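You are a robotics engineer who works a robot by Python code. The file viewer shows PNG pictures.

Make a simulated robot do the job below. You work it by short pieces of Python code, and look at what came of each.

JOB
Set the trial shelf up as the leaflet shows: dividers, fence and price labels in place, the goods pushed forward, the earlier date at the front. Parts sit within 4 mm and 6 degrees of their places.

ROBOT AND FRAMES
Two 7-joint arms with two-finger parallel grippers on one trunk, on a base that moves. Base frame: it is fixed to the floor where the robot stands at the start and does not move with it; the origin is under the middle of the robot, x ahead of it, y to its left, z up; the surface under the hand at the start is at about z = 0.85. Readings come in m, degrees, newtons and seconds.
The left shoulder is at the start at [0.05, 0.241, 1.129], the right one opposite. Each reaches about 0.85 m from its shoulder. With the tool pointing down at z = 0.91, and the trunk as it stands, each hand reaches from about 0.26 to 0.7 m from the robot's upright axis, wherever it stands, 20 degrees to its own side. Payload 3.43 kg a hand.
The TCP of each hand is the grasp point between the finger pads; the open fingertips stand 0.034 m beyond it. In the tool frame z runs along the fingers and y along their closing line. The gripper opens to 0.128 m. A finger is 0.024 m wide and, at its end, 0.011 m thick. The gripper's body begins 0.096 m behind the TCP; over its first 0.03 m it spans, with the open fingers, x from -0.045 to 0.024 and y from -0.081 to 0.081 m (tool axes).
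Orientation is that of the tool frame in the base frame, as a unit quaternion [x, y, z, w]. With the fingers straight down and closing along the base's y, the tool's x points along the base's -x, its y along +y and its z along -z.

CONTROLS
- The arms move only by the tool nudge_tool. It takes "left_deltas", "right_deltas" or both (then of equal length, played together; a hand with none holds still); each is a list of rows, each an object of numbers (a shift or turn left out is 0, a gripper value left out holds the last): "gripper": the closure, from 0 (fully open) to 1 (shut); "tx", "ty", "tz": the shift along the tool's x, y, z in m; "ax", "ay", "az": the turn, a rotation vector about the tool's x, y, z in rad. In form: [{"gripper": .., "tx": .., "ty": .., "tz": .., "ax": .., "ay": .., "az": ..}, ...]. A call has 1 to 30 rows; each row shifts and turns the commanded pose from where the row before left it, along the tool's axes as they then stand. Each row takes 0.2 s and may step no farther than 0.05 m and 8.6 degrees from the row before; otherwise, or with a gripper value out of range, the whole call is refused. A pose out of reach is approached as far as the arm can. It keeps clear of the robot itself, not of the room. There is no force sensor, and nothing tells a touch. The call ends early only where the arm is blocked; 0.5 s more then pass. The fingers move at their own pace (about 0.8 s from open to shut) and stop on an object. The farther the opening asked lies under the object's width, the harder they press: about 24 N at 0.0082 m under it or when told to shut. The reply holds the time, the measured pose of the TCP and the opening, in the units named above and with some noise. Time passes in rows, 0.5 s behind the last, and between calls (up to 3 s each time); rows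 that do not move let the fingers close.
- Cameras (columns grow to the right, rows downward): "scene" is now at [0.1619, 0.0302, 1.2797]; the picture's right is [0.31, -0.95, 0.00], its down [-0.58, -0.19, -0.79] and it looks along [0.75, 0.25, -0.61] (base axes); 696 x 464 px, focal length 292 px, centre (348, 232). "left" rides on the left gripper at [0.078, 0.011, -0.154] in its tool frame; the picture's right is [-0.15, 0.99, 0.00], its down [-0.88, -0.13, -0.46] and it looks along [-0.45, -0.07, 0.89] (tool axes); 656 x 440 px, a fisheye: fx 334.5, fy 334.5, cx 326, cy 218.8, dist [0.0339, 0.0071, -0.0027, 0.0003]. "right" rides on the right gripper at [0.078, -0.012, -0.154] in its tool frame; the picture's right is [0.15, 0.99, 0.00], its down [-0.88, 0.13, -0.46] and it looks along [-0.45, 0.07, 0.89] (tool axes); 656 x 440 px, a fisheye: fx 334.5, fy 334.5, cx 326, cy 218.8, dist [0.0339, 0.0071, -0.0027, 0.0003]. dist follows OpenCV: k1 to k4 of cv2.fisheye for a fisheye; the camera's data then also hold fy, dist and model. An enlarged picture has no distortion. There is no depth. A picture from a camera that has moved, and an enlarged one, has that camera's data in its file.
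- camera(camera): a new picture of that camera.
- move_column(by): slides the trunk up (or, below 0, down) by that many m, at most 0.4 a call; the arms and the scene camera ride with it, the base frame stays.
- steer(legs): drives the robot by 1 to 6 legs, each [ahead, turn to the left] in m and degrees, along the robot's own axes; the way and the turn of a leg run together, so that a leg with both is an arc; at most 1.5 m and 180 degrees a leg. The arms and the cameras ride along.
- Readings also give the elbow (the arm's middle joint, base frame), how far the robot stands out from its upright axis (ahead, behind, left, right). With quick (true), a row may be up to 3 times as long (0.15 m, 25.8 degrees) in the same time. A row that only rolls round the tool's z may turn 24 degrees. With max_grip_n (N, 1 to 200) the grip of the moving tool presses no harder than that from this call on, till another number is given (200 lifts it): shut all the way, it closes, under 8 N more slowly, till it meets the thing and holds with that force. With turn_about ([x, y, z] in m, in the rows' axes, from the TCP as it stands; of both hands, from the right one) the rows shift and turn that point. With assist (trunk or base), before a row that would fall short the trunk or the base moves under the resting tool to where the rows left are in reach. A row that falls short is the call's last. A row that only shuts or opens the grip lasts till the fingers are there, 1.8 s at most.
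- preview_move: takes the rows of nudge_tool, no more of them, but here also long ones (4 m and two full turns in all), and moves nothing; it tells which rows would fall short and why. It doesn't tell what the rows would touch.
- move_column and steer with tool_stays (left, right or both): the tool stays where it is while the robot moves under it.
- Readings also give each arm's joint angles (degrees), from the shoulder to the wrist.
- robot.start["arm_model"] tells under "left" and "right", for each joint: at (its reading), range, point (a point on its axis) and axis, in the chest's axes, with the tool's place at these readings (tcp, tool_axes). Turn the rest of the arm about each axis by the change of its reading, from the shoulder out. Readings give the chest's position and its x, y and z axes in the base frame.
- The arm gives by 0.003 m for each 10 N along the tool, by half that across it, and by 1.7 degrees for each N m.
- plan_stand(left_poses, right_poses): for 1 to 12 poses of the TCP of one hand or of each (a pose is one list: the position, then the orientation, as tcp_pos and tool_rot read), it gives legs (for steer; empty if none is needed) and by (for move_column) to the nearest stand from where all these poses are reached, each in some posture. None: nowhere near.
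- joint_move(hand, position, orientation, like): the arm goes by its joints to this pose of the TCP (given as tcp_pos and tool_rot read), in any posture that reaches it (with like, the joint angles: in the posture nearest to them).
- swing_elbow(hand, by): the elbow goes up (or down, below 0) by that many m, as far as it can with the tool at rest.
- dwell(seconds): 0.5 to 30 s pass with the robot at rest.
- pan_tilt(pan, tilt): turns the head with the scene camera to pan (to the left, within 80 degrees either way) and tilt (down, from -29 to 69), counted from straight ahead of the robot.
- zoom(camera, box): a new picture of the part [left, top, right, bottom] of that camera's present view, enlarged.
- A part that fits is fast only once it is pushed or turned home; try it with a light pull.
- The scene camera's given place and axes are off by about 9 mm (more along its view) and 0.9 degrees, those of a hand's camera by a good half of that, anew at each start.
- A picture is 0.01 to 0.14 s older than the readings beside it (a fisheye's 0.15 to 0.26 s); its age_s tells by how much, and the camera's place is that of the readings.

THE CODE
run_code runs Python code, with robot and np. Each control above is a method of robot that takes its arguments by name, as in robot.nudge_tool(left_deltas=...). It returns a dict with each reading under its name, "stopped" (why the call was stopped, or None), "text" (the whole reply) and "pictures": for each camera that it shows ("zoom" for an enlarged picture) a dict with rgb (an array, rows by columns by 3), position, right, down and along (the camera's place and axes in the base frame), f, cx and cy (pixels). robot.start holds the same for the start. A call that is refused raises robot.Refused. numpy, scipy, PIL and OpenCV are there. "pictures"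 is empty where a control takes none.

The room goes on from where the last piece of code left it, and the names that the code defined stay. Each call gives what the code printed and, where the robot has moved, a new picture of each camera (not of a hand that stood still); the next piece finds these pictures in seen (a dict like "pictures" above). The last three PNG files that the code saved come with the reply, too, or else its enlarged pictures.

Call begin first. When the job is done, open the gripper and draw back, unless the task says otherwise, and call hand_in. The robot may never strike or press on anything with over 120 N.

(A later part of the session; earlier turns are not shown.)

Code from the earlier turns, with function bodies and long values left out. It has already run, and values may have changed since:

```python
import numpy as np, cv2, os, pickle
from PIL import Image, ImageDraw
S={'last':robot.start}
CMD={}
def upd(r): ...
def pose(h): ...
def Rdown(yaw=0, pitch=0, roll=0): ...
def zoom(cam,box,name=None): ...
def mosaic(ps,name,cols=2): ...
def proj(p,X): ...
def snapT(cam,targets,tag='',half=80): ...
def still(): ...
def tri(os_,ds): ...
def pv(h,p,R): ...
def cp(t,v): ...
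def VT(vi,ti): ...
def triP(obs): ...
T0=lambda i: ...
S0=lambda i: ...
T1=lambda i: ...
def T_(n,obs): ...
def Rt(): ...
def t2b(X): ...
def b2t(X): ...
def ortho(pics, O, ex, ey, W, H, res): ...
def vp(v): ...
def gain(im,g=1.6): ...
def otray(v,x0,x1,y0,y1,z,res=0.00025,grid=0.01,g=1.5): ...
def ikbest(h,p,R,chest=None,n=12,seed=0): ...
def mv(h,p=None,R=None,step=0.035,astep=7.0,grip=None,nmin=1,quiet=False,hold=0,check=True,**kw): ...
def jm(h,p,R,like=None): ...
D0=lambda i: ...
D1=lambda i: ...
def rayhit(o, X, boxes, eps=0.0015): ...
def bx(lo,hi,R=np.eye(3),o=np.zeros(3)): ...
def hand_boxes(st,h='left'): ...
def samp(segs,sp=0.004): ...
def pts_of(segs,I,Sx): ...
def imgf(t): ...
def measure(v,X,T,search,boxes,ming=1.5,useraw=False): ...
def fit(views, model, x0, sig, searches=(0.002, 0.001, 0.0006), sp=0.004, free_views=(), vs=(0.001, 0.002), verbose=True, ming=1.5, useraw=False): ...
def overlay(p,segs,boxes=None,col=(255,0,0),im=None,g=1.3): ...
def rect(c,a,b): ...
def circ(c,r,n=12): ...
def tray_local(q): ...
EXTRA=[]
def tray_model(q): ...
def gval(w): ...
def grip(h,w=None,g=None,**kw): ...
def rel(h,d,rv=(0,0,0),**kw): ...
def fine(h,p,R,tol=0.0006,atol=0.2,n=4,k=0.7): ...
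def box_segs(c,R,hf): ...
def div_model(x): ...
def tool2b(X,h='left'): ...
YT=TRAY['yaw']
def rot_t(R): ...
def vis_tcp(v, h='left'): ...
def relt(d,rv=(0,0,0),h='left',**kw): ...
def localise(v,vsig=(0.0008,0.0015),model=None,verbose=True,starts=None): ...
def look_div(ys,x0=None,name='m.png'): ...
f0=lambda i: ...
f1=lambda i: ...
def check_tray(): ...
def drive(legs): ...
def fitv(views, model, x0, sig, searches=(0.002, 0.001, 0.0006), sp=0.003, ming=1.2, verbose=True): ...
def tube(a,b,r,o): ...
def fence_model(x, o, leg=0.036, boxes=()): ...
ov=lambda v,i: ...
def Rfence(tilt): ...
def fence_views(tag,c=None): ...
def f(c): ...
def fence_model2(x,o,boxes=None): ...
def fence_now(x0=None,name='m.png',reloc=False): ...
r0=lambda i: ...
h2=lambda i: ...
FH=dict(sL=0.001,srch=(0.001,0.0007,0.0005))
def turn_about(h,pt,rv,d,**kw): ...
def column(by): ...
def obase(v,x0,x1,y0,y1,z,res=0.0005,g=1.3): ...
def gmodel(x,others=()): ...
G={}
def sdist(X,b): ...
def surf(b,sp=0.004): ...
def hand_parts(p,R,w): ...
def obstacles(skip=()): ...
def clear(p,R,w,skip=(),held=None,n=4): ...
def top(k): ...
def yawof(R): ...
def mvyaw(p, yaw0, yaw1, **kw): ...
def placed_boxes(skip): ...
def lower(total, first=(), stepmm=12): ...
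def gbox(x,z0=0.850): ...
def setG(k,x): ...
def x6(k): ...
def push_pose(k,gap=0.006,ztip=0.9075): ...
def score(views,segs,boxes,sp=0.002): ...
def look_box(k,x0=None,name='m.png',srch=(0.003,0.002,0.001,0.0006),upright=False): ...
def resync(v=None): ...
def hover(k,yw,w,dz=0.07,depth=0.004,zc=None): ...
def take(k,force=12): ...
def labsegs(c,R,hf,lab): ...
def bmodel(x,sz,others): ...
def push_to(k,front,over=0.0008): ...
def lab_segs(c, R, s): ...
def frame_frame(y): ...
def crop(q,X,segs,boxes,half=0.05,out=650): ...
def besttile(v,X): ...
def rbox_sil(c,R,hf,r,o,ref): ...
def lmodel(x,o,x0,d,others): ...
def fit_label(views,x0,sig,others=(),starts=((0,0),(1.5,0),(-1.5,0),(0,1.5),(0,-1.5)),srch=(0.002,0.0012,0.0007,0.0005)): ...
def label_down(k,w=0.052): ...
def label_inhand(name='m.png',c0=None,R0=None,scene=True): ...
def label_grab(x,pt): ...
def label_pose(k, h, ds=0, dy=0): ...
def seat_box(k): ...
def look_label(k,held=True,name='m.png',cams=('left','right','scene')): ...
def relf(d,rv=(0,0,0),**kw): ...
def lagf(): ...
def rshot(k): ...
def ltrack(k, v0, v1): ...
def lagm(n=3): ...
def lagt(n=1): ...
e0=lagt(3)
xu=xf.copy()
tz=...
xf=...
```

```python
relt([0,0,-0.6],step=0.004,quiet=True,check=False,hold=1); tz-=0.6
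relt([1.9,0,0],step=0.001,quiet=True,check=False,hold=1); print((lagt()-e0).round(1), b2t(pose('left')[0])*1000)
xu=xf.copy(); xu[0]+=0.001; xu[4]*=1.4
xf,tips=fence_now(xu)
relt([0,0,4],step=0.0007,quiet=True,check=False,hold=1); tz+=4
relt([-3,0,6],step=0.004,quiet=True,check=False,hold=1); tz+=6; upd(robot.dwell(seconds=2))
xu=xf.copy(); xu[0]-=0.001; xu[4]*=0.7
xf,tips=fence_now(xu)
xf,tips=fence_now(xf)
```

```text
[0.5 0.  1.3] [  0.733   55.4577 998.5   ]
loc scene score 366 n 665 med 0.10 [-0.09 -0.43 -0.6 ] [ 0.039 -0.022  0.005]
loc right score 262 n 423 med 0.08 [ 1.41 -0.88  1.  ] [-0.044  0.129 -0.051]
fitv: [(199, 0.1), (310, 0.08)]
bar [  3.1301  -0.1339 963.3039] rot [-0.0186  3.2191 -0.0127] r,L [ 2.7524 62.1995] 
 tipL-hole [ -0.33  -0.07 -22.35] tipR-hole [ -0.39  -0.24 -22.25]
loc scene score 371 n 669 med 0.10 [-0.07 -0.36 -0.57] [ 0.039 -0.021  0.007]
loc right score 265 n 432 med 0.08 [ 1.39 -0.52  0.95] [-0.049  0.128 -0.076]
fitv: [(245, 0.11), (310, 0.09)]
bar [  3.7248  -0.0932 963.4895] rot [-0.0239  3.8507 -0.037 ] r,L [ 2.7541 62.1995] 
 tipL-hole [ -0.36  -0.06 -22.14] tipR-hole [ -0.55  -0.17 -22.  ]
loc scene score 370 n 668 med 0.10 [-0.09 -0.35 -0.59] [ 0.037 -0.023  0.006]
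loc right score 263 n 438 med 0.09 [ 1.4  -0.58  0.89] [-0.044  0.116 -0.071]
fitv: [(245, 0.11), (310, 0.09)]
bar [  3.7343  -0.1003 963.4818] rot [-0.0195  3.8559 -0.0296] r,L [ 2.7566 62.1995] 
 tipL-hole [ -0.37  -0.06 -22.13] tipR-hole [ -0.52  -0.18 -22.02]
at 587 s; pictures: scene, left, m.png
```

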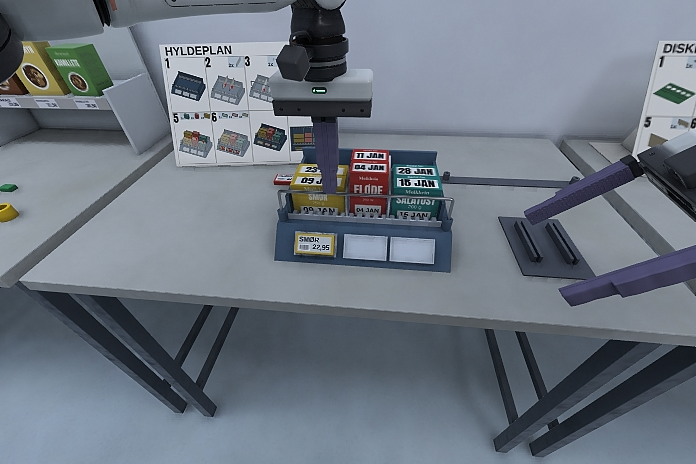

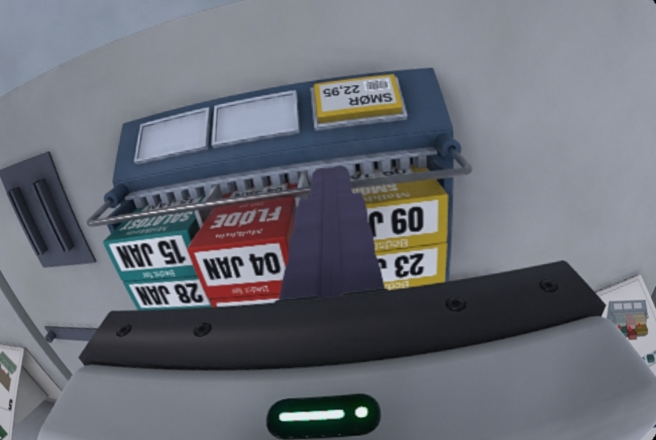

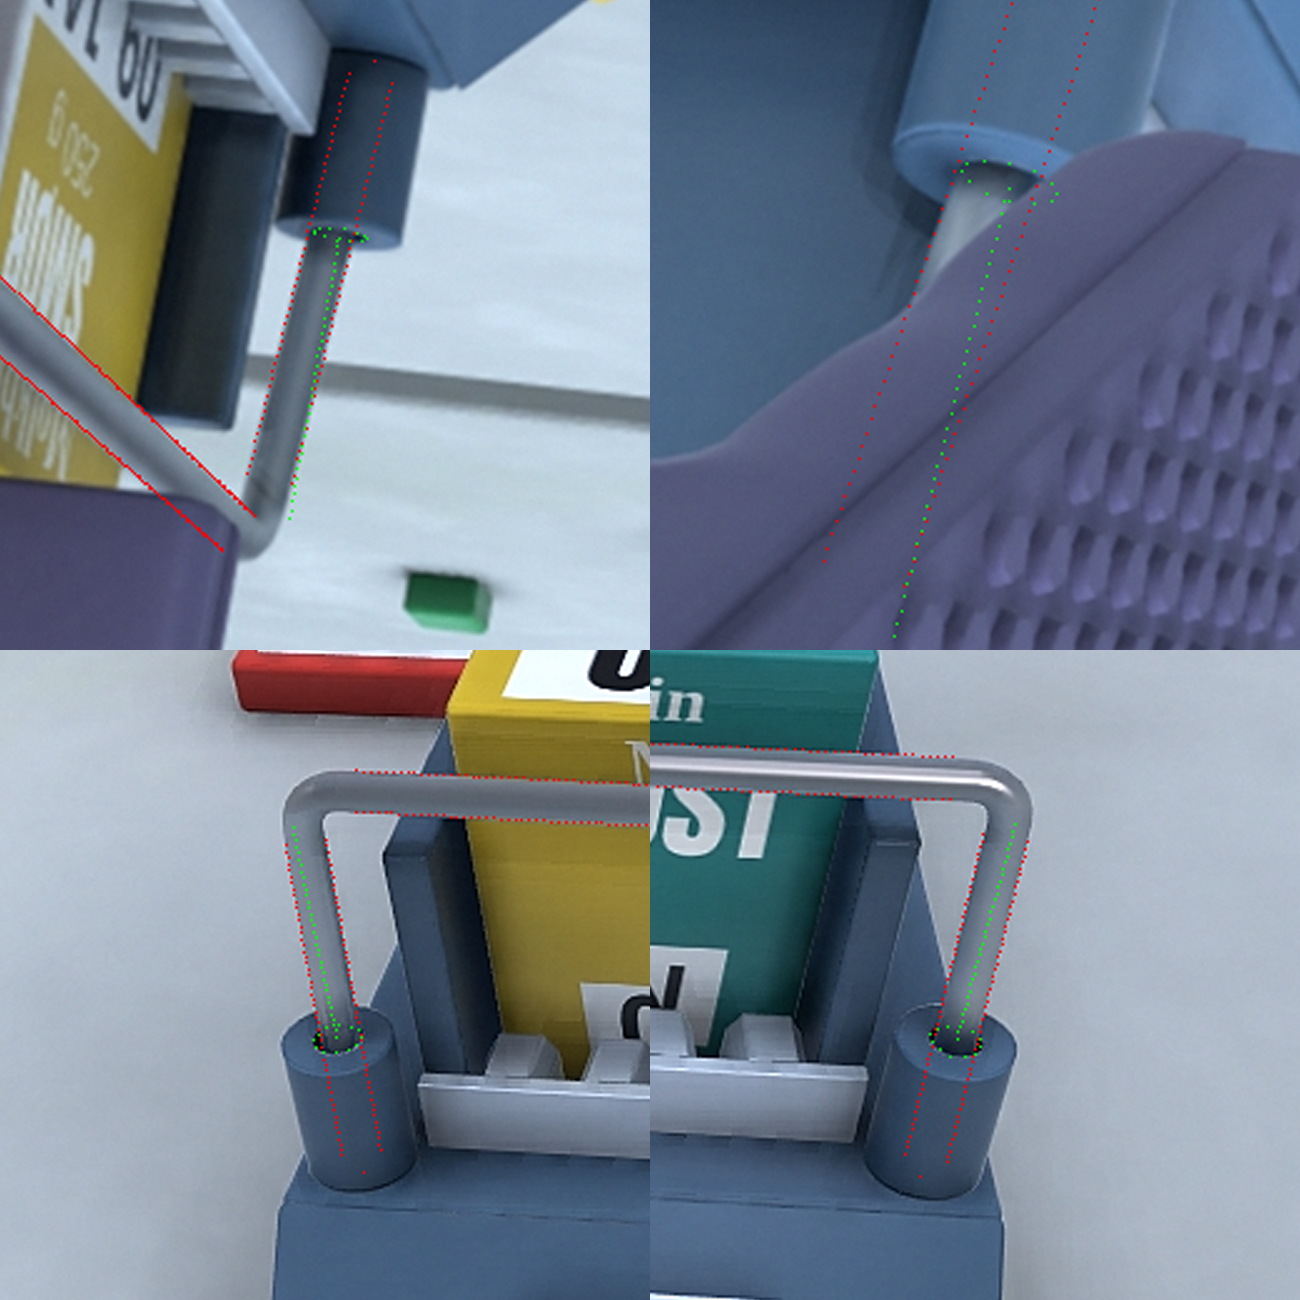

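```python
relt([1.0,0,-7.5],step=0.004,quiet=True,check=False,hold=1); tz-=7.5; print(tz,(lagt()-e0).round(1))
for i in range(5):
    relt([0,0,-1.0],step=0.004,quiet=True,check=False,hold=1); tz-=1; l=lagt()-e0; print(tz,l.round(1))
    if l[2]>1.4: break
relt([-3.8,0,0],step=0.001,quiet=True,check=False,hold=1); print((lagt()-e0).round(1))
xu=xf.copy(); xu[0]-=0.003; xu[4]*=0.2
xf,tips=fence_now(xu)
bx_=b2t(xf[:3])[0]*1000
if abs(bx_)>0.5:
    relt([-bx_,0,0],step=0.001,quiet=True,check=False,hold=1); xu=xf.copy(); xu[0]-=bx_/1000; xu[4]*=0.2; xf,tips=fence_now(xu)
relt([0,0,-3],step=0.001,quiet=True,check=False,hold=1); tz-=3; print((lagt()-e0).round(1))
relt([0,0,7],step=0.0007,quiet=True,check=False,hold=1); tz+=7
relt([0,0,25],step=0.01,quiet=True,check=False,hold=1); upd(robot.dwell(seconds=2))
xf,tips=fence_now(xf)
xf,tips=fence_now(xf)
```

```text
-10.1 [ 0.8  0.6 -0.8]
-11.1 [1.3 0.8 0.3]
-12.1 [1.2 0.8 1.2]
-13.1 [1.2 0.8 2.2]
[1.  1.6 1.9]
loc scene score 361 n 666 med 0.10 [-0.09 -0.47 -0.64] [ 0.041 -0.025  0.011]
loc right score 254 n 420 med 0.08 [ 1.55 -0.87  1.16] [-0.051  0.187 -0.057]
fitv: [(195, 0.13), (305, 0.13)]
bar [  0.4823  -0.1723 962.9862] rot [0.0414 0.7286 0.0837] r,L [ 2.7851 62.1995] 
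 tipL-hole [ -0.53   0.03 -22.6 ] tipR-hole [ -0.09  -0.28 -22.82]
[0.7 1.6 4.8]
loc scene score 374 n 669 med 0.11 [-0.28 -0.36 -0.75] [ 0.038 -0.044  0.007]
loc right score 264 n 434 med 0.08 [ 1.38 -0.51  0.89] [-0.043  0.117 -0.072]
fitv: [(198, 0.15), (249, 0.21)]
bar [  3.5972  -0.3047 960.7476] rot [ 0.6516  3.7974 -0.0627] r,L [ 2.7324 62.1995] 
 tipL-hole [ -0.3    0.49 -23.12] tipR-hole [ -0.74   0.32 -26.5 ]
loc scene score 383 n 673 med 0.10 [-0.26 -0.31 -0.76] [ 0.034 -0.043  0.004]
loc right score 275 n 436 med 0.07 [ 1.58 -0.56  0.69] [-0.028  0.071 -0.033]
fitv: [(224, 0.16), (262, 0.26)]
bar [  3.6527  -0.5191 961.1823] rot [ 1.1033  3.8563 -0.0355] r,L [ 2.6961 62.1994] 
 tipL-hole [ -0.34   0.73 -21.5 ] tipR-hole [ -0.72   0.63 -27.23]
at 599 s; pictures: scene, left, m.png
```

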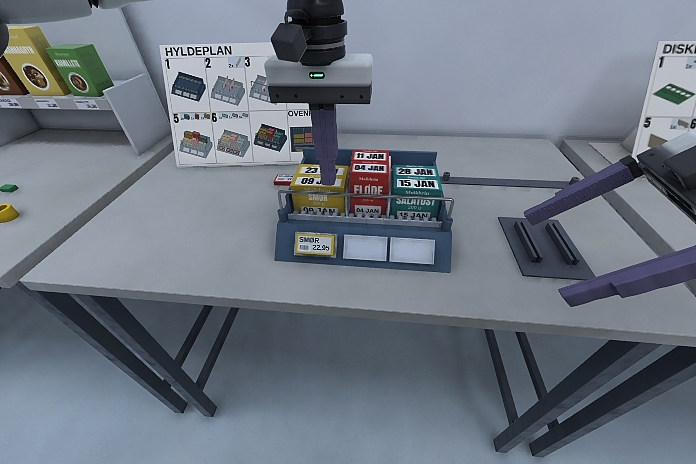

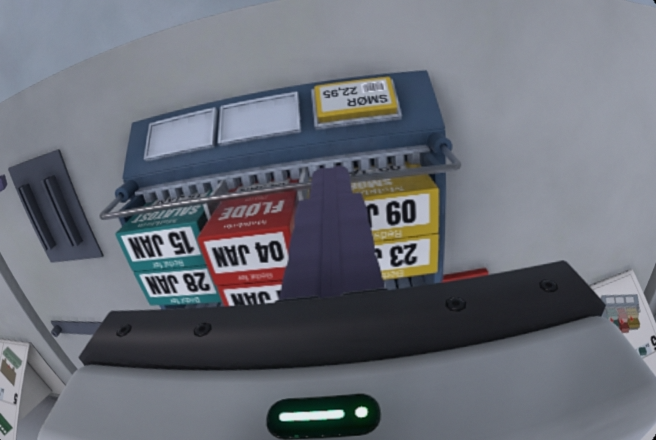

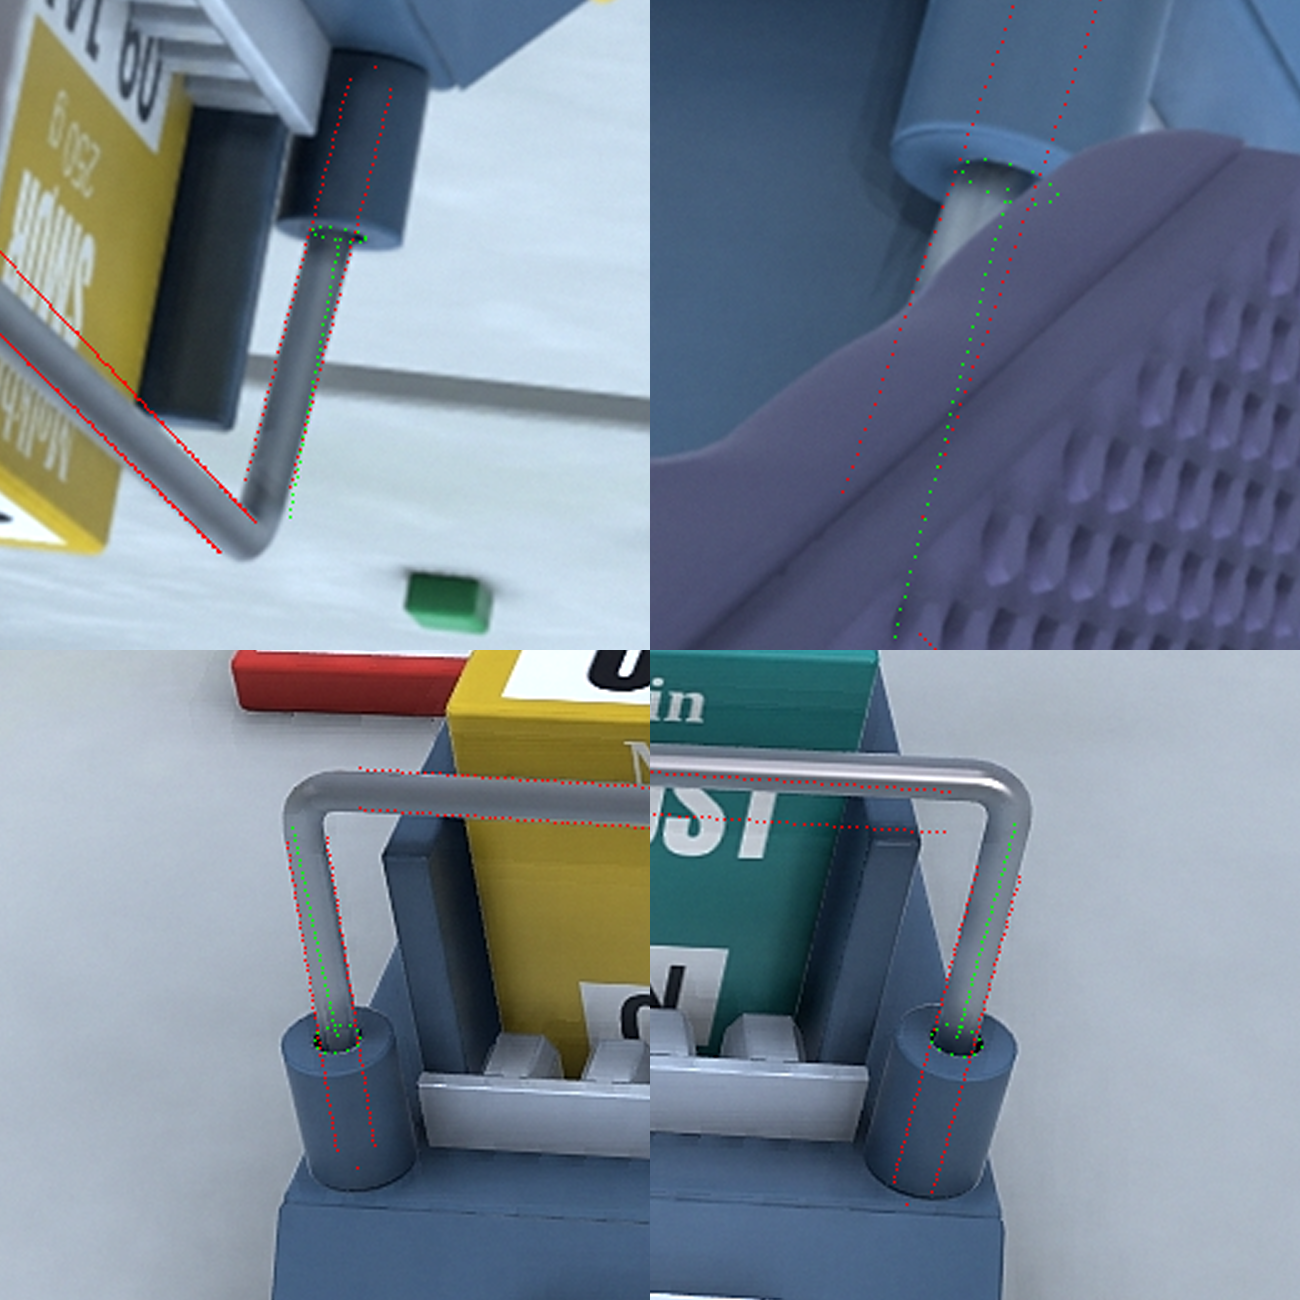

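```python
FH['xf']=FH['last'][0].copy()
RR=CMD['right'][1]; print(CMD['right'][0], S['last']['right_joint angles'])
mv('left',[0.33,0.36,1.10],Rdown(YT),grip=gval(0.022))
mv('right',[0.16,-0.13,1.13],RR)
drive([[0.21,0]])
for ys in (0.030,-0.045):
    p=t2b([0.124,ys,0.9615-0.020+0.034]); print(p,clear(p,Rdown(YT),0.022,n=6)); print(pv('left',p,Rdown(YT)))
```

```text
[0.3 0.  1. ] [72.7, 60.5, -59.9, 94.9, 120.7, -80.7, -56.8]
left at [0.3307 0.362  1.103 ] err mm [0.7 2.  3. ] deg [-0.22 -0.24  0.02] w 0.0222 q [127.4, 26.7, -110.0, 77.2, 122.3, -95.6, 49.8]
right at [ 0.1628 -0.1314  1.1314] err mm [ 2.8 -1.4  1.4] deg [0.18 0.04 0.11] w 0.1278 q [78.7, 87.0, -46.1, 101.1, 140.8, -102.3, -56.5]
None time_s: 604.5 [0.0347, 0.1978, 0.0] [0.0363, 0.2019, 1.1281]
[0.5322 0.3061 0.9755] [(9.0, 'tip-1', 'd1'), (9.0, 'tip+1', 'd1'), (10.3, 'fing-1', 'r11'), (12.3, 'tip-1', 'r11'), (12.8, 'tip-1', 'bt'), (12.8, 'tip+1', 'bt')]
every row is in reach
[0.537  0.2313 0.9755] [(9.0, 'tip-1', 'd2'), (9.0, 'tip+1', 'd2'), (10.3, 'fing+1', 'r11'), (12.3, 'tip+1', 'r11'), (12.8, 'tip-1', 'bt'), (12.8, 'tip+1', 'bt')]
every row is in reach
at 605 s; pictures: scene, right, left
```

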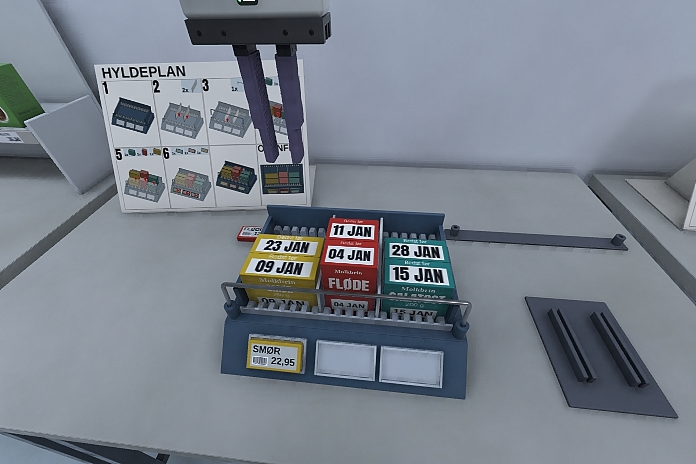

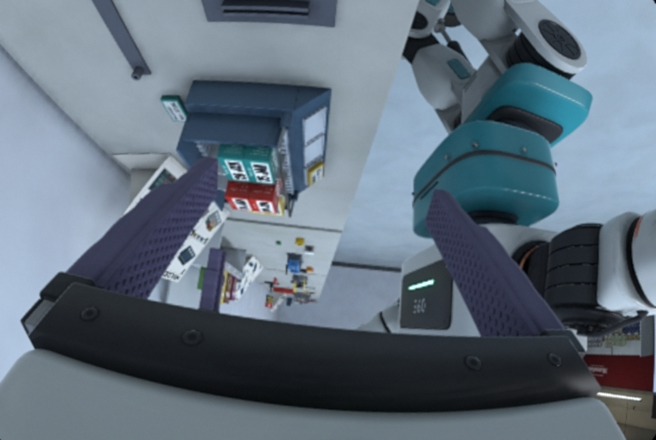

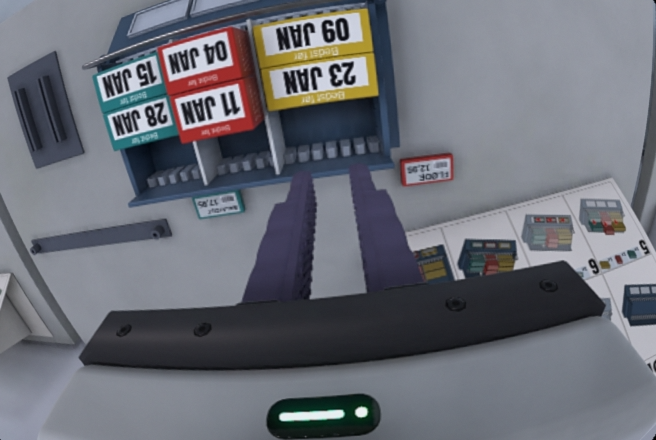

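```python
def vis_here(ys):
    v=snapT('left',[t2b([0.125,ys,0.95]),t2b([0.14,ys+0.08,0.93]),t2b([0.14,ys-0.08,0.93]),t2b([0.0,0.14,0.92]),t2b([0.0,-0.14,0.92])],'d',half=70)
    n=len(EXTRA); EXTRA.extend(placed_boxes(None)+[seat_box('Ly')]); localise(v); del EXTRA[n:]
    pt,Rv=vis_tcp(v); print('tcp vis',b2t(pt)*1000,'reading',b2t(pose('left')[0])*1000,'cmd',b2t(CMD['left'][0])*1000)
    return v,b2t(pt)*1000
mv('left',t2b([0.124,0.030,1.06]),Rdown(YT),hold=2); still()
v,pt=vis_here(0.030)
Image.fromarray(v['tiles'][0]['rgb']).save('m.png')
```

```text
left at [0.5313 0.3095 1.0607] err mm [-0.9  3.4  0.7] deg [-0.23 -0.12  0.02] w 0.0222 q [123.2, 21.4, -109.2, 79.7, 121.1, -90.1, 56.7]
loc left score 166 n 272 med 0.09 [-0.3  -0.02 -1.42] [-0.115 -0.003  0.06 ]
tcp vis [ 122.9829   33.2776 1059.488 ] reading [ 123.2858   33.5191 1060.9   ] cmd [ 124.   30. 1060.]
at 607 s; pictures: scene, left, m.png
```

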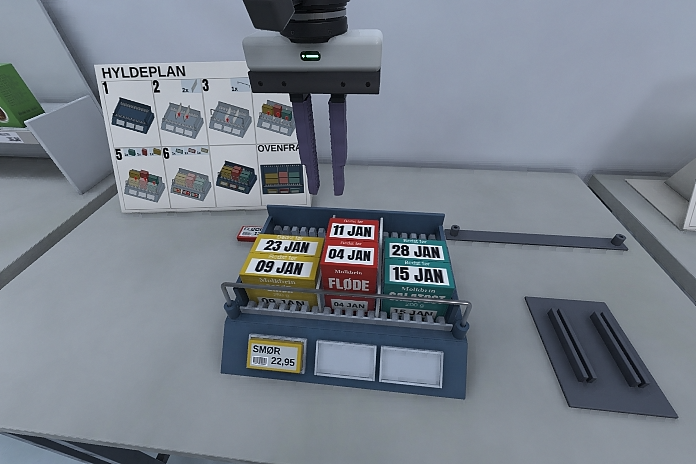

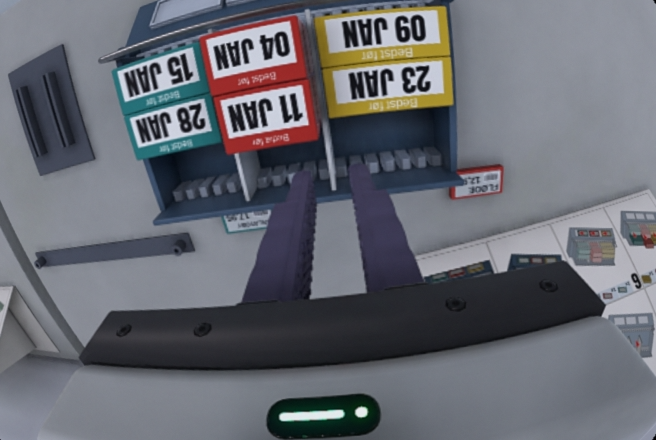

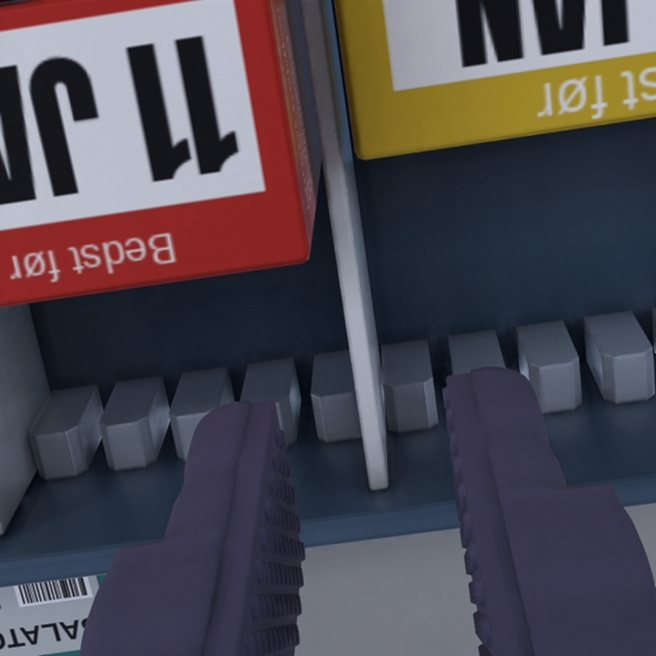

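```python
CMD['left']=(t2b(pt/1000),CMD['left'][1])
def div_test(ys):
    mv('left',t2b([0.124,ys,1.01]),Rdown(YT),step=0.015,hold=2,quiet=True); still()
    v,pt=vis_here(ys)
    relt([124-pt[0],ys*1000-pt[1],0],quiet=True,check=False)
    relt([0,0,-32],step=0.008,hold=2,quiet=True); still()
    v,pt=vis_here(ys); Image.fromarray(v['tiles'][0]['rgb']).save('m.png')
    return pt
pt=div_test(0.030)
```

```text
loc left score 138 n 241 med 0.09 [-0.48  0.39 -0.19] [0.02  0.087 0.092]
tcp vis [ 123.7258   29.6502 1010.0869] reading [ 124.4032   29.039  1010.4   ] cmd [ 124.   30. 1010.]
loc left score 137 n 226 med 0.08 [-1.37 -0.64 -0.43] [ 0.063 -0.001  0.016]
tcp vis [122.2517  27.8257 981.0659] reading [123.6473  28.1853 981.5   ] cmd [124.2742  30.3498 978.    ]
at 611 s; pictures: scene, left, m.png
```

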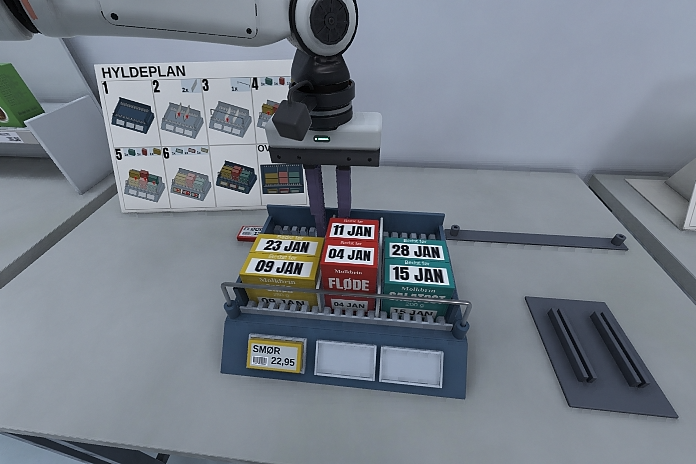

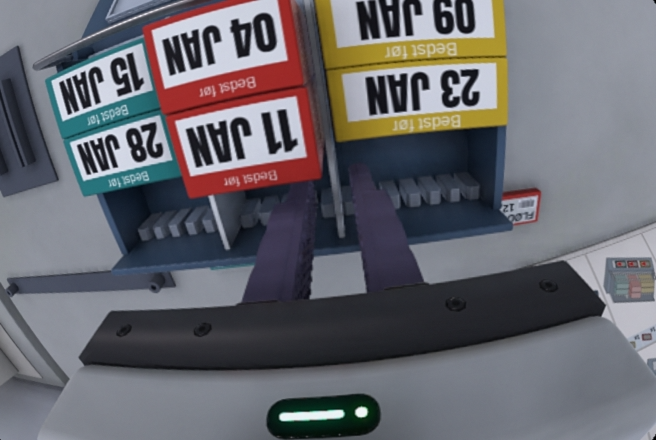

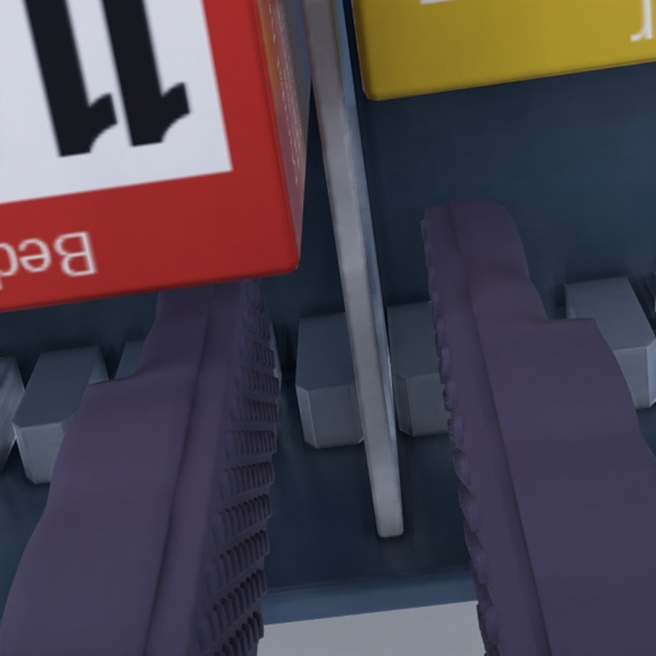

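```python
print(lagt(2), S['last']['chest position'], S['last']['left_joint angles'])
relt([1,2,-2],quiet=True,check=False,hold=2,step=0.002); print(lagt(2), S['last']['chest position'])
v,pt=vis_here(0.030); Image.fromarray(v['tiles'][0]['rgb']).save('m.png')
```

```text
[-0.6268 -2.1645  3.5   ] [0.036, 0.202, 1.1286] [117.5, 21.9, -113.5, 85.5, 116.5, -80.4, 59.6]
[-0.6132 -1.6238  1.95  ] [0.036, 0.202, 1.1286]
loc left score 137 n 232 med 0.09 [ 0.03 -0.61 -0.86] [-0.016 -0.073  0.069]
tcp vis [124.9135  30.1445 977.2414] reading [124.7109  30.7228 978.    ] cmd [125.2742  32.3498 976.    ]
at 614 s; pictures: scene, m.png
```

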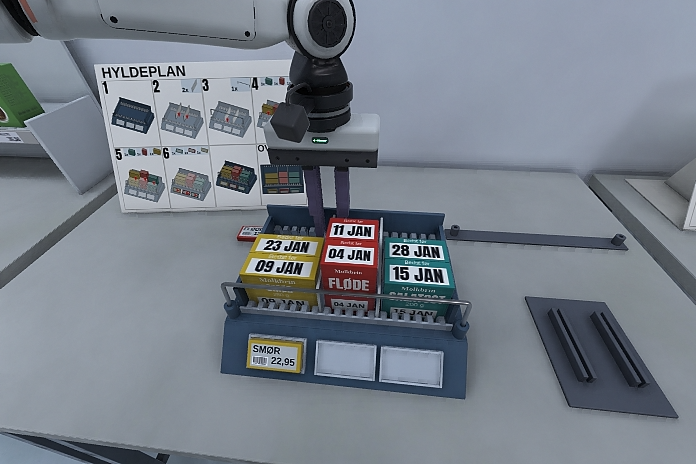

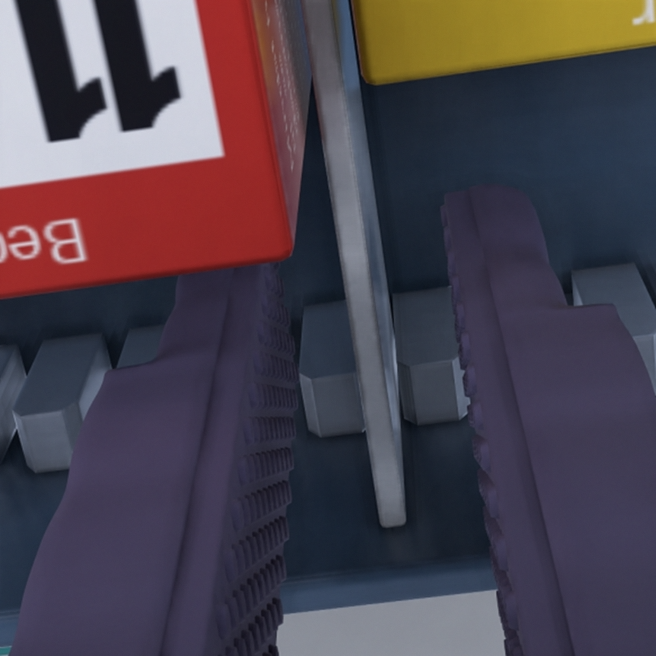

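```python
def div_press(ys):
    grip('left',g=1.0,max_grip_n=24); e=lagt(2); t=0
    for d in (-2,-2,-2,-2,4,4,1,1,1):
        relt([0,0,d],step=0.002,quiet=True,check=False,hold=1); t+=d; print(t,(lagt()-e).round(1),S['last']['left_grip_width'])
    return e
v0=v
ed=div_press(0.030)
v,pt=vis_here(0.030); mosaic([v0['tiles'][0]['rgb'],v['tiles'][0]['rgb']],'m.png')
```

```text
width 0.0028 None
-2 [0.  0.  1.9] 0.0028
-4 [ 0.1 -0.1  3.9] 0.0028
-6 [ 0.1 -0.3  5.9] 0.0028
-8 [ 0.8 -0.4  8. ] 0.0028
-4 [ 0.7 -0.   4.1] 0.0028
0 [-0.4  0.7  0.5] 0.0028
1 [-0.4  0.6 -0.4] 0.0028
2 [ 0.4  0.6 -1.3] 0.0028
3 [ 0.8 -0.1 -1. ] 0.0028
loc left score 141 n 240 med 0.10 [-0.55  0.21 -1.03] [0.005 0.095 0.028]
tcp vis [124.6076  30.8884 978.8433] reading [125.4031  30.5785 980.    ] cmd [125.2742  32.3498 979.    ]
at 625 s; pictures: scene, left, m.png
```

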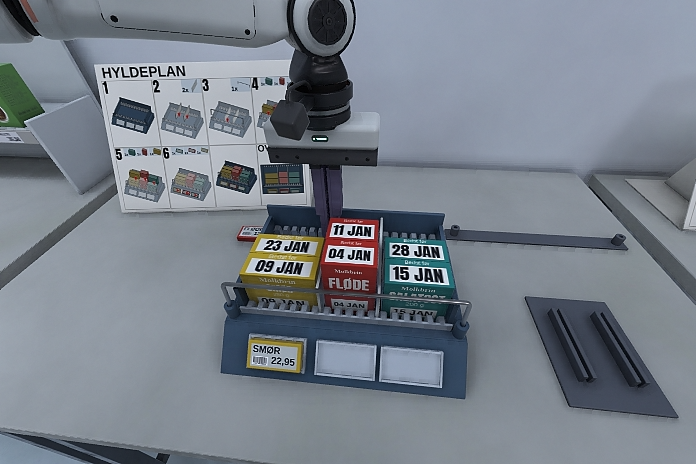

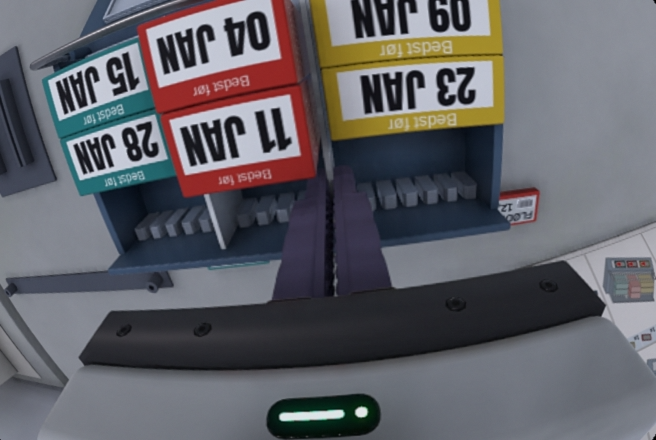

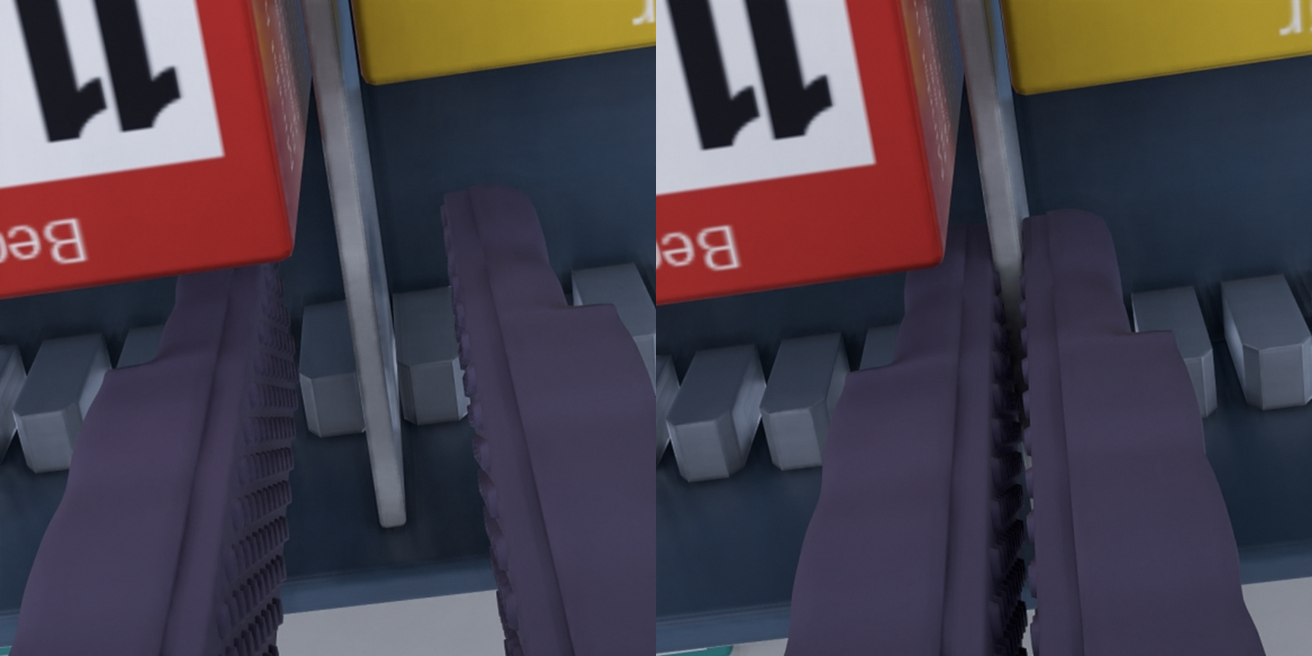

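```python
def sshot(box=[290,165,400,245]):
    return zoom('scene',box)
def strack(a,b,pts,h=30,m=45):
    g=[cv2.cvtColor(v['rgb'],cv2.COLOR_RGB2GRAY).astype(np.float32) for v in(a,b)]; o=[]
    for u,w in pts:
        T=g[0][w-h:w+h,u-h:u+h]
        r=cv2.matchTemplate(g[1][w-h-m:w+h+m,u-h-m:u+h+m],T,cv2.TM_CCOEFF_NORMED); j,i=np.unravel_index(r.argmax(),r.shape)
        i=np.clip(i,1,2*m-1);j=np.clip(j,1,2*m-1)
        f=lambda a,b,c_:0.5*(a-c_)/(a-2*b+c_); o.append([i-m+f(*r[j,i-1:i+2]),j-m+f(*r[j-1:j+2,i])])
    return np.array(o)
BOX=[250,120,430,240]
s0=sshot(BOX); print(s0['f'],s0['rgb'].shape); Image.fromarray(s0['rgb']).save('m.png')
p=pose('left')[0]+[-0.024,0,0.12]; print(proj(s0,p),proj(s0,p+[0,0,0.001])-proj(s0,p),proj(s0,p+[0.001,0,0])-proj(s0,p))
```

```text
1129.1 (464, 696, 3)
[[274.7324 147.1266]] [[-0.1973 -2.9108]] [[ 0.7742 -1.5091]]
at 625 s; pictures: m.png
```

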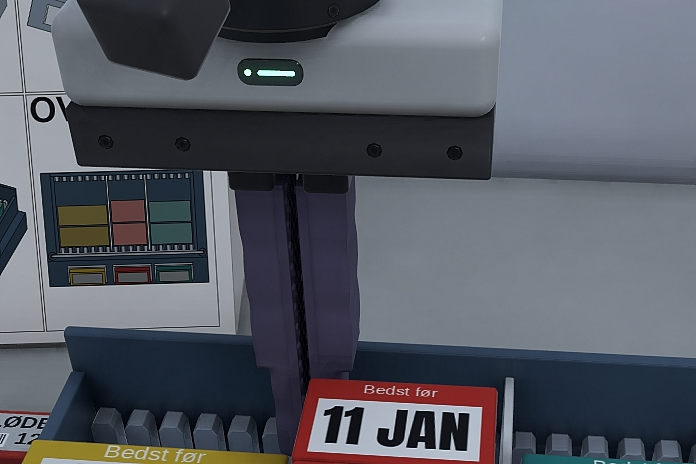

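```python
def up_now():
    still(); t=strack(s0,sshot(BOX),[(270,75),(420,405)],h=26,m=28); return -(t[0,1]-t[1,1])/3.0
t=3
for name,seq in (('light',(-2,-2,1,1,1,1,1,1)),('firm',(-5,-4,-4,4,4,1,1,1,1,1))):
    out=[]
    for d in seq:
        relt([0,0,d],step=0.002,quiet=True,check=False,hold=1); t+=d; u=up_now(); out.append((t,round(u,2)))
    print(name,[(a,float(b)) for a,b in out])
Image.fromarray(sshot(BOX)['rgb']).save('m.png')
```

```text
light [(1, -1.91), (-1, -2.3), (0, -2.22), (1, -1.08), (2, -0.01), (3, 1.02), (4, 2.06), (5, 3.1)]
firm [(0, -2.29), (-4, -2.2), (-8, -2.55), (-4, -2.34), (0, -2.1), (1, -1.94), (2, -0.45), (3, 0.63), (4, 1.68), (5, 2.79)]
at 645 s; pictures: scene, m.png
```

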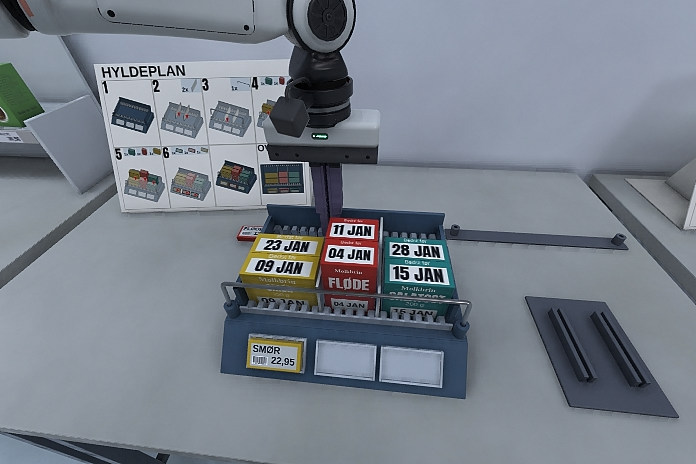

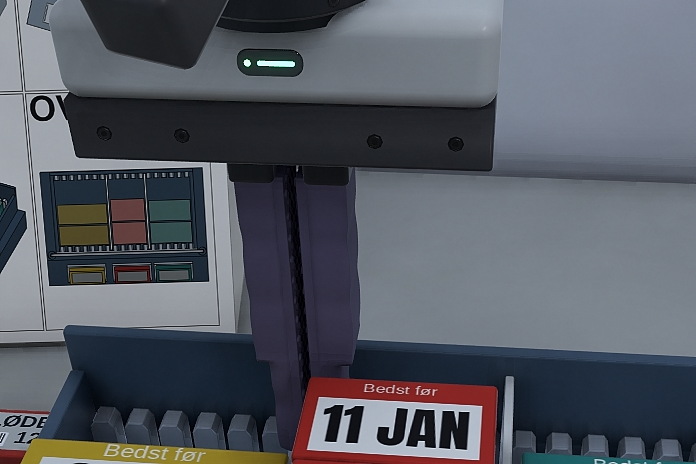

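```python
def goto(tt):
    global t
    relt([0,0,tt-t],step=0.002,quiet=True,check=False,hold=1); t=tt
for name,dep in (('light',-1.0),('firm',-8),('light',-1.0),('firm',-8),('light',-1.0),('firm',-9)):
    goto(dep); u0=up_now(); out=[]
    for tt in (0,0.7,1.4,2.1,2.8,4):
        goto(tt); out.append(round(float(up_now()),2))
    print(name,round(u0,2),out)
```

```text
light -2.15 [-2.06, -2.02, -0.84, 0.23, 0.12, 2.31]
firm -2.57 [-2.16, -1.96, -1.98, -0.88, 0.22, 0.66]
light -2.89 [-2.8, -2.8, -2.65, -2.64, -1.11, 0.97]
firm -3.06 [-2.44, -2.46, -1.35, -1.4, -0.35, 0.69]
light -2.72 [-2.72, -2.59, -1.42, -0.36, -0.41, 1.73]
firm -3.34 [-2.67, -2.11, -2.26, -1.24, -0.58, 0.74]
at 694 s; pictures: scene, 2153_zoom.png, 2156_zoom.png, 2159_zoom.png
```

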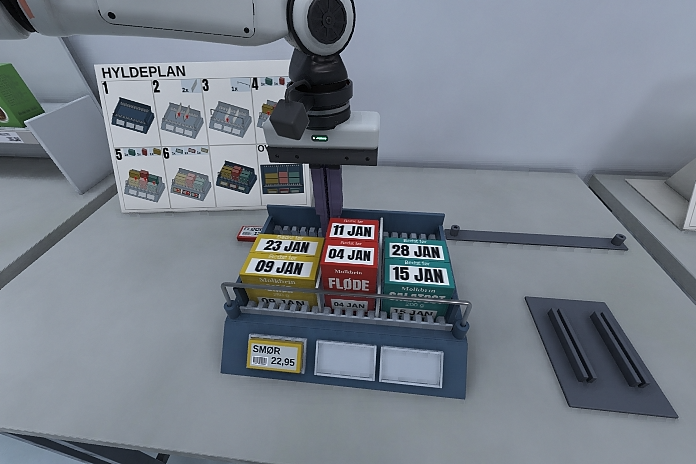

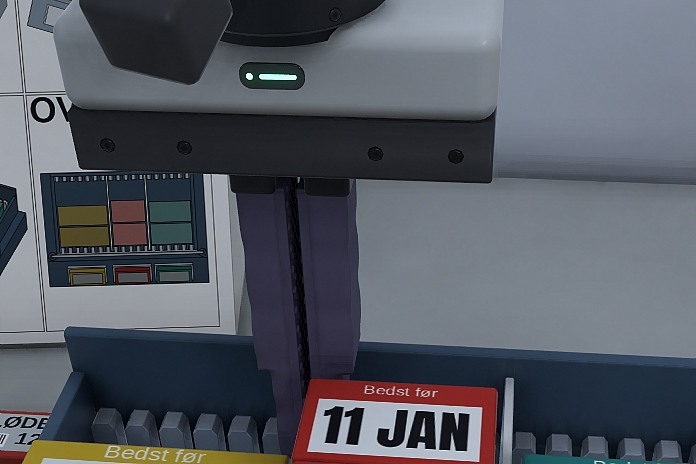

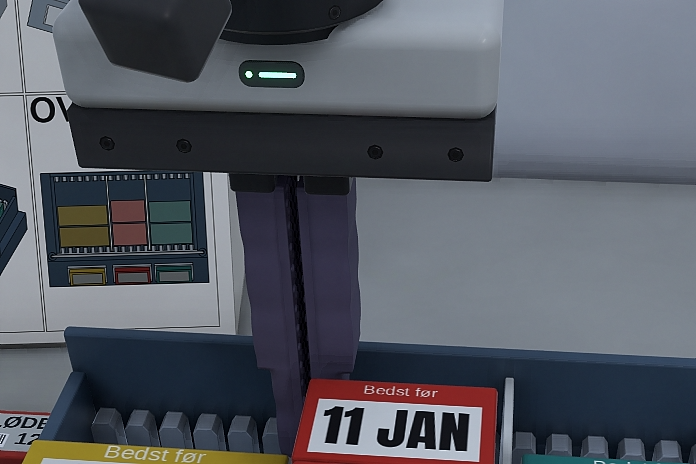

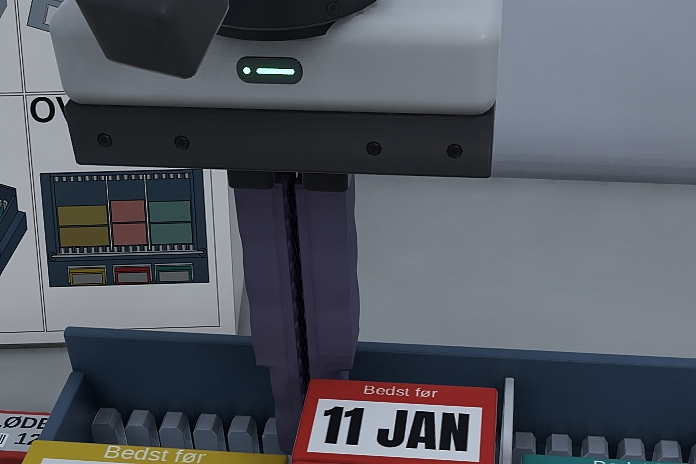

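```python
goto(-4); goto(-1); print(up_now())
grip('left',0.022); still()
relt([0,0,25],step=0.006,quiet=True,check=False)
v,pt=vis_here(0.030); Image.fromarray(v['tiles'][0]['rgb']).save('d.png')
mv('left',t2b([0.124,0.03,1.09]),Rdown(YT),step=0.02)
CMD['left']=(pose('left')[0],CMD['left'][1])
k='Lr'; R=Rdown(G[k][2]-90)
print(clear(np.r_[G[k][:2],0.890],R,0.052,skip=(k,),n=6))
for z in (1.07,0.97,0.89): print(clear(np.r_[G[k][:2],z],R,0.052,skip=(k,),n=3), pv('left',np.r_[G[k][:2],z],R))
print(clear(np.r_[0.55,0.44,1.09],Rdown(YT-45),0.052,n=3))
```

```text
-2.7003846764564514
width 0.0217 None
loc left score 138 n 242 med 0.09 [-0.13 -0.33 -1.53] [0.063 0.076 0.083]
tcp vis [ 124.5175   31.3927 1000.3592] reading [ 124.8552   31.415  1002.    ] cmd [ 125.2742   32.3498 1000.    ]
left at [0.5317 0.3046 1.0904] err mm [-0.5 -1.5  0.4] deg [-0.22 -0.35  0.02] w 0.0217 q [125.8, 19.6, -108.7, 75.8, 123.5, -93.2, 55.2]
[(6.0, 'tip+1', 'table'), (6.0, 'tip-1', 'table'), (18.6, 'body', 'back'), (25.5, 'body', 'leaflet'), (26.7, 'fing-1', 'plat'), (30.3, 'tip-1', 'plat')]
[(65.8, 'body', 'leaflet'), (80.2, 'tip-1', 'back'), (83.4, 'fing+1', 'leaflet')] every row is in reach
[(42.2, 'body', 'leaflet'), (45.4, 'fing-1', 'back'), (45.9, 'tip-1', 'plat')] every row is in reach
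[(6.0, 'tip+1', 'table'), (6.0, 'tip-1', 'table'), (18.6, 'body', 'back')] every row is in reach
[(85.1, 'tip-1', 'back'), (89.1, 'tip-1', 'y23'), (91.9, 'tip+1', 'back')]
at 700 s; pictures: scene, left, d.png
```

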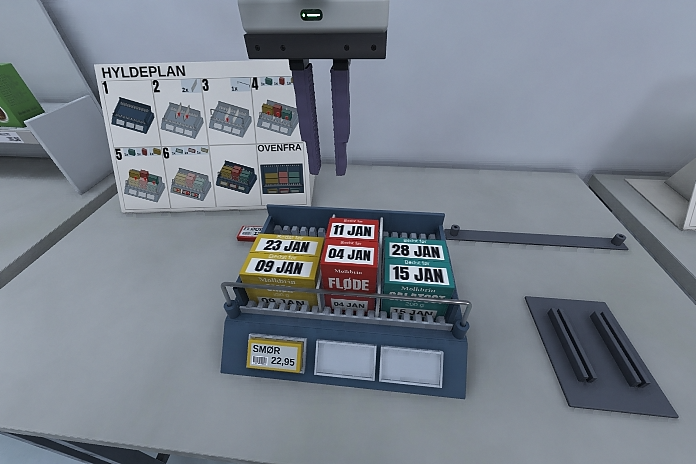

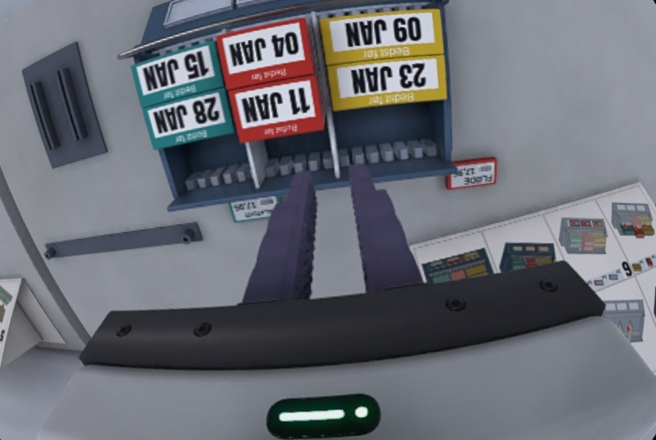

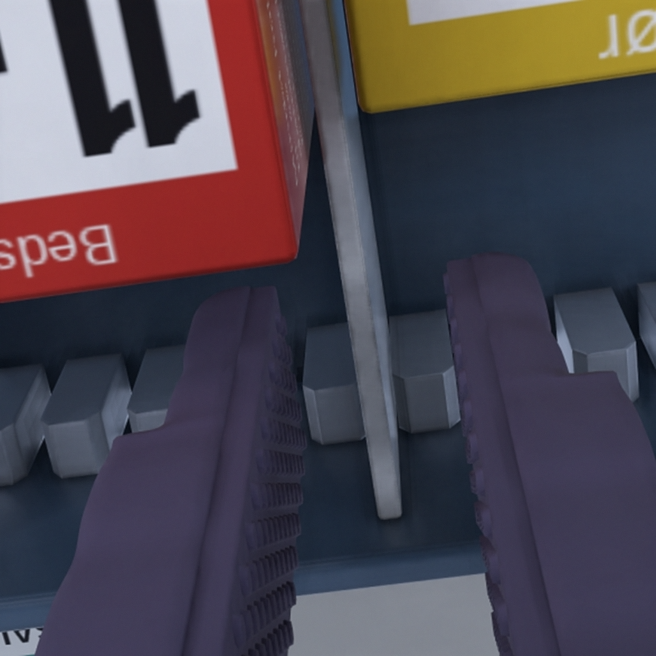

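```python
mv('left',[0.54,0.42,1.08],R,grip=gval(0.052))
mv('left',np.r_[G[k][:2],1.04],R,hold=1)
mv('left',np.r_[G[k][:2],0.97],R,step=0.02,hold=2); still()
print(S['last']['left_grip_width'],S['last']['left_elbow'] if 'left_elbow' in S['last'] else [kk for kk in S['last']])
```

```text
left at [0.5405 0.42   1.0794] err mm [ 0.5  0.  -0.6] deg [-0.23 -0.25 -0.13] w 0.0517 q [118.7, 36.5, -99.8, 80.6, 111.5, -100.7, -41.5]
left at [0.6046 0.4813 1.0393] err mm [ 0.2  0.1 -0.7] deg [-0.48 -0.18  0.04] w 0.0517 q [113.0, 34.4, -103.7, 63.0, 107.2, -97.9, -57.9]
left at [0.6043 0.4813 0.9691] err mm [-0.1  0.1 -0.9] deg [-0.32 -0.17  0.04] w 0.0517 q [106.9, 37.1, -105.3, 68.9, 104.4, -90.0, -55.5]
0.0517 [0.3341, 0.6166, 1.1962]
at 706 s; pictures: scene, left
```

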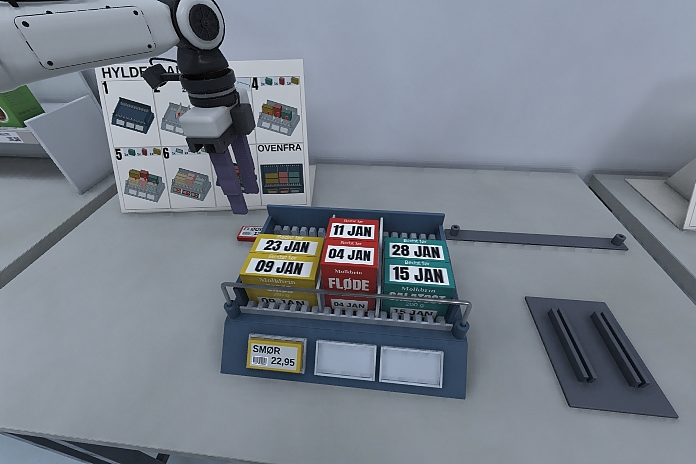

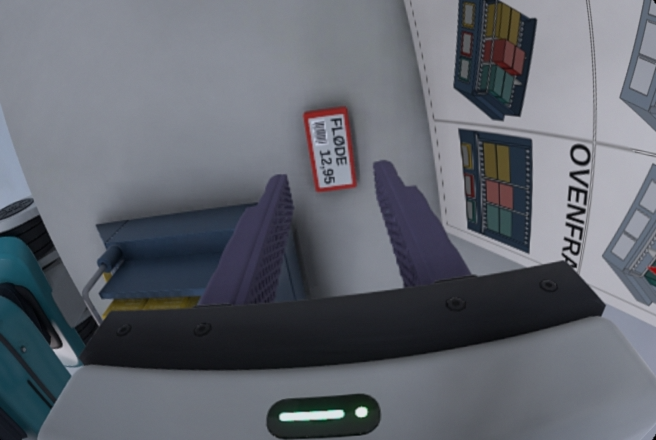

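```python
x,pt=label_down(k)
```

```text
left at [0.6044 0.481  0.9199] err mm [ 0.  -0.2 -0.1] deg [-0.32 -0.17  0.04] w 0.0517 q [101.9, 37.9, -105.5, 70.6, 101.7, -85.2, -54.5]
score 256.7079226055555 seen-known [-0.6348  0.908   1.6294] 0.016223831315643467 label in tool [ 1.3964 -0.8239 61.5622]
at 708 s; pictures: scene, left, m.png
```

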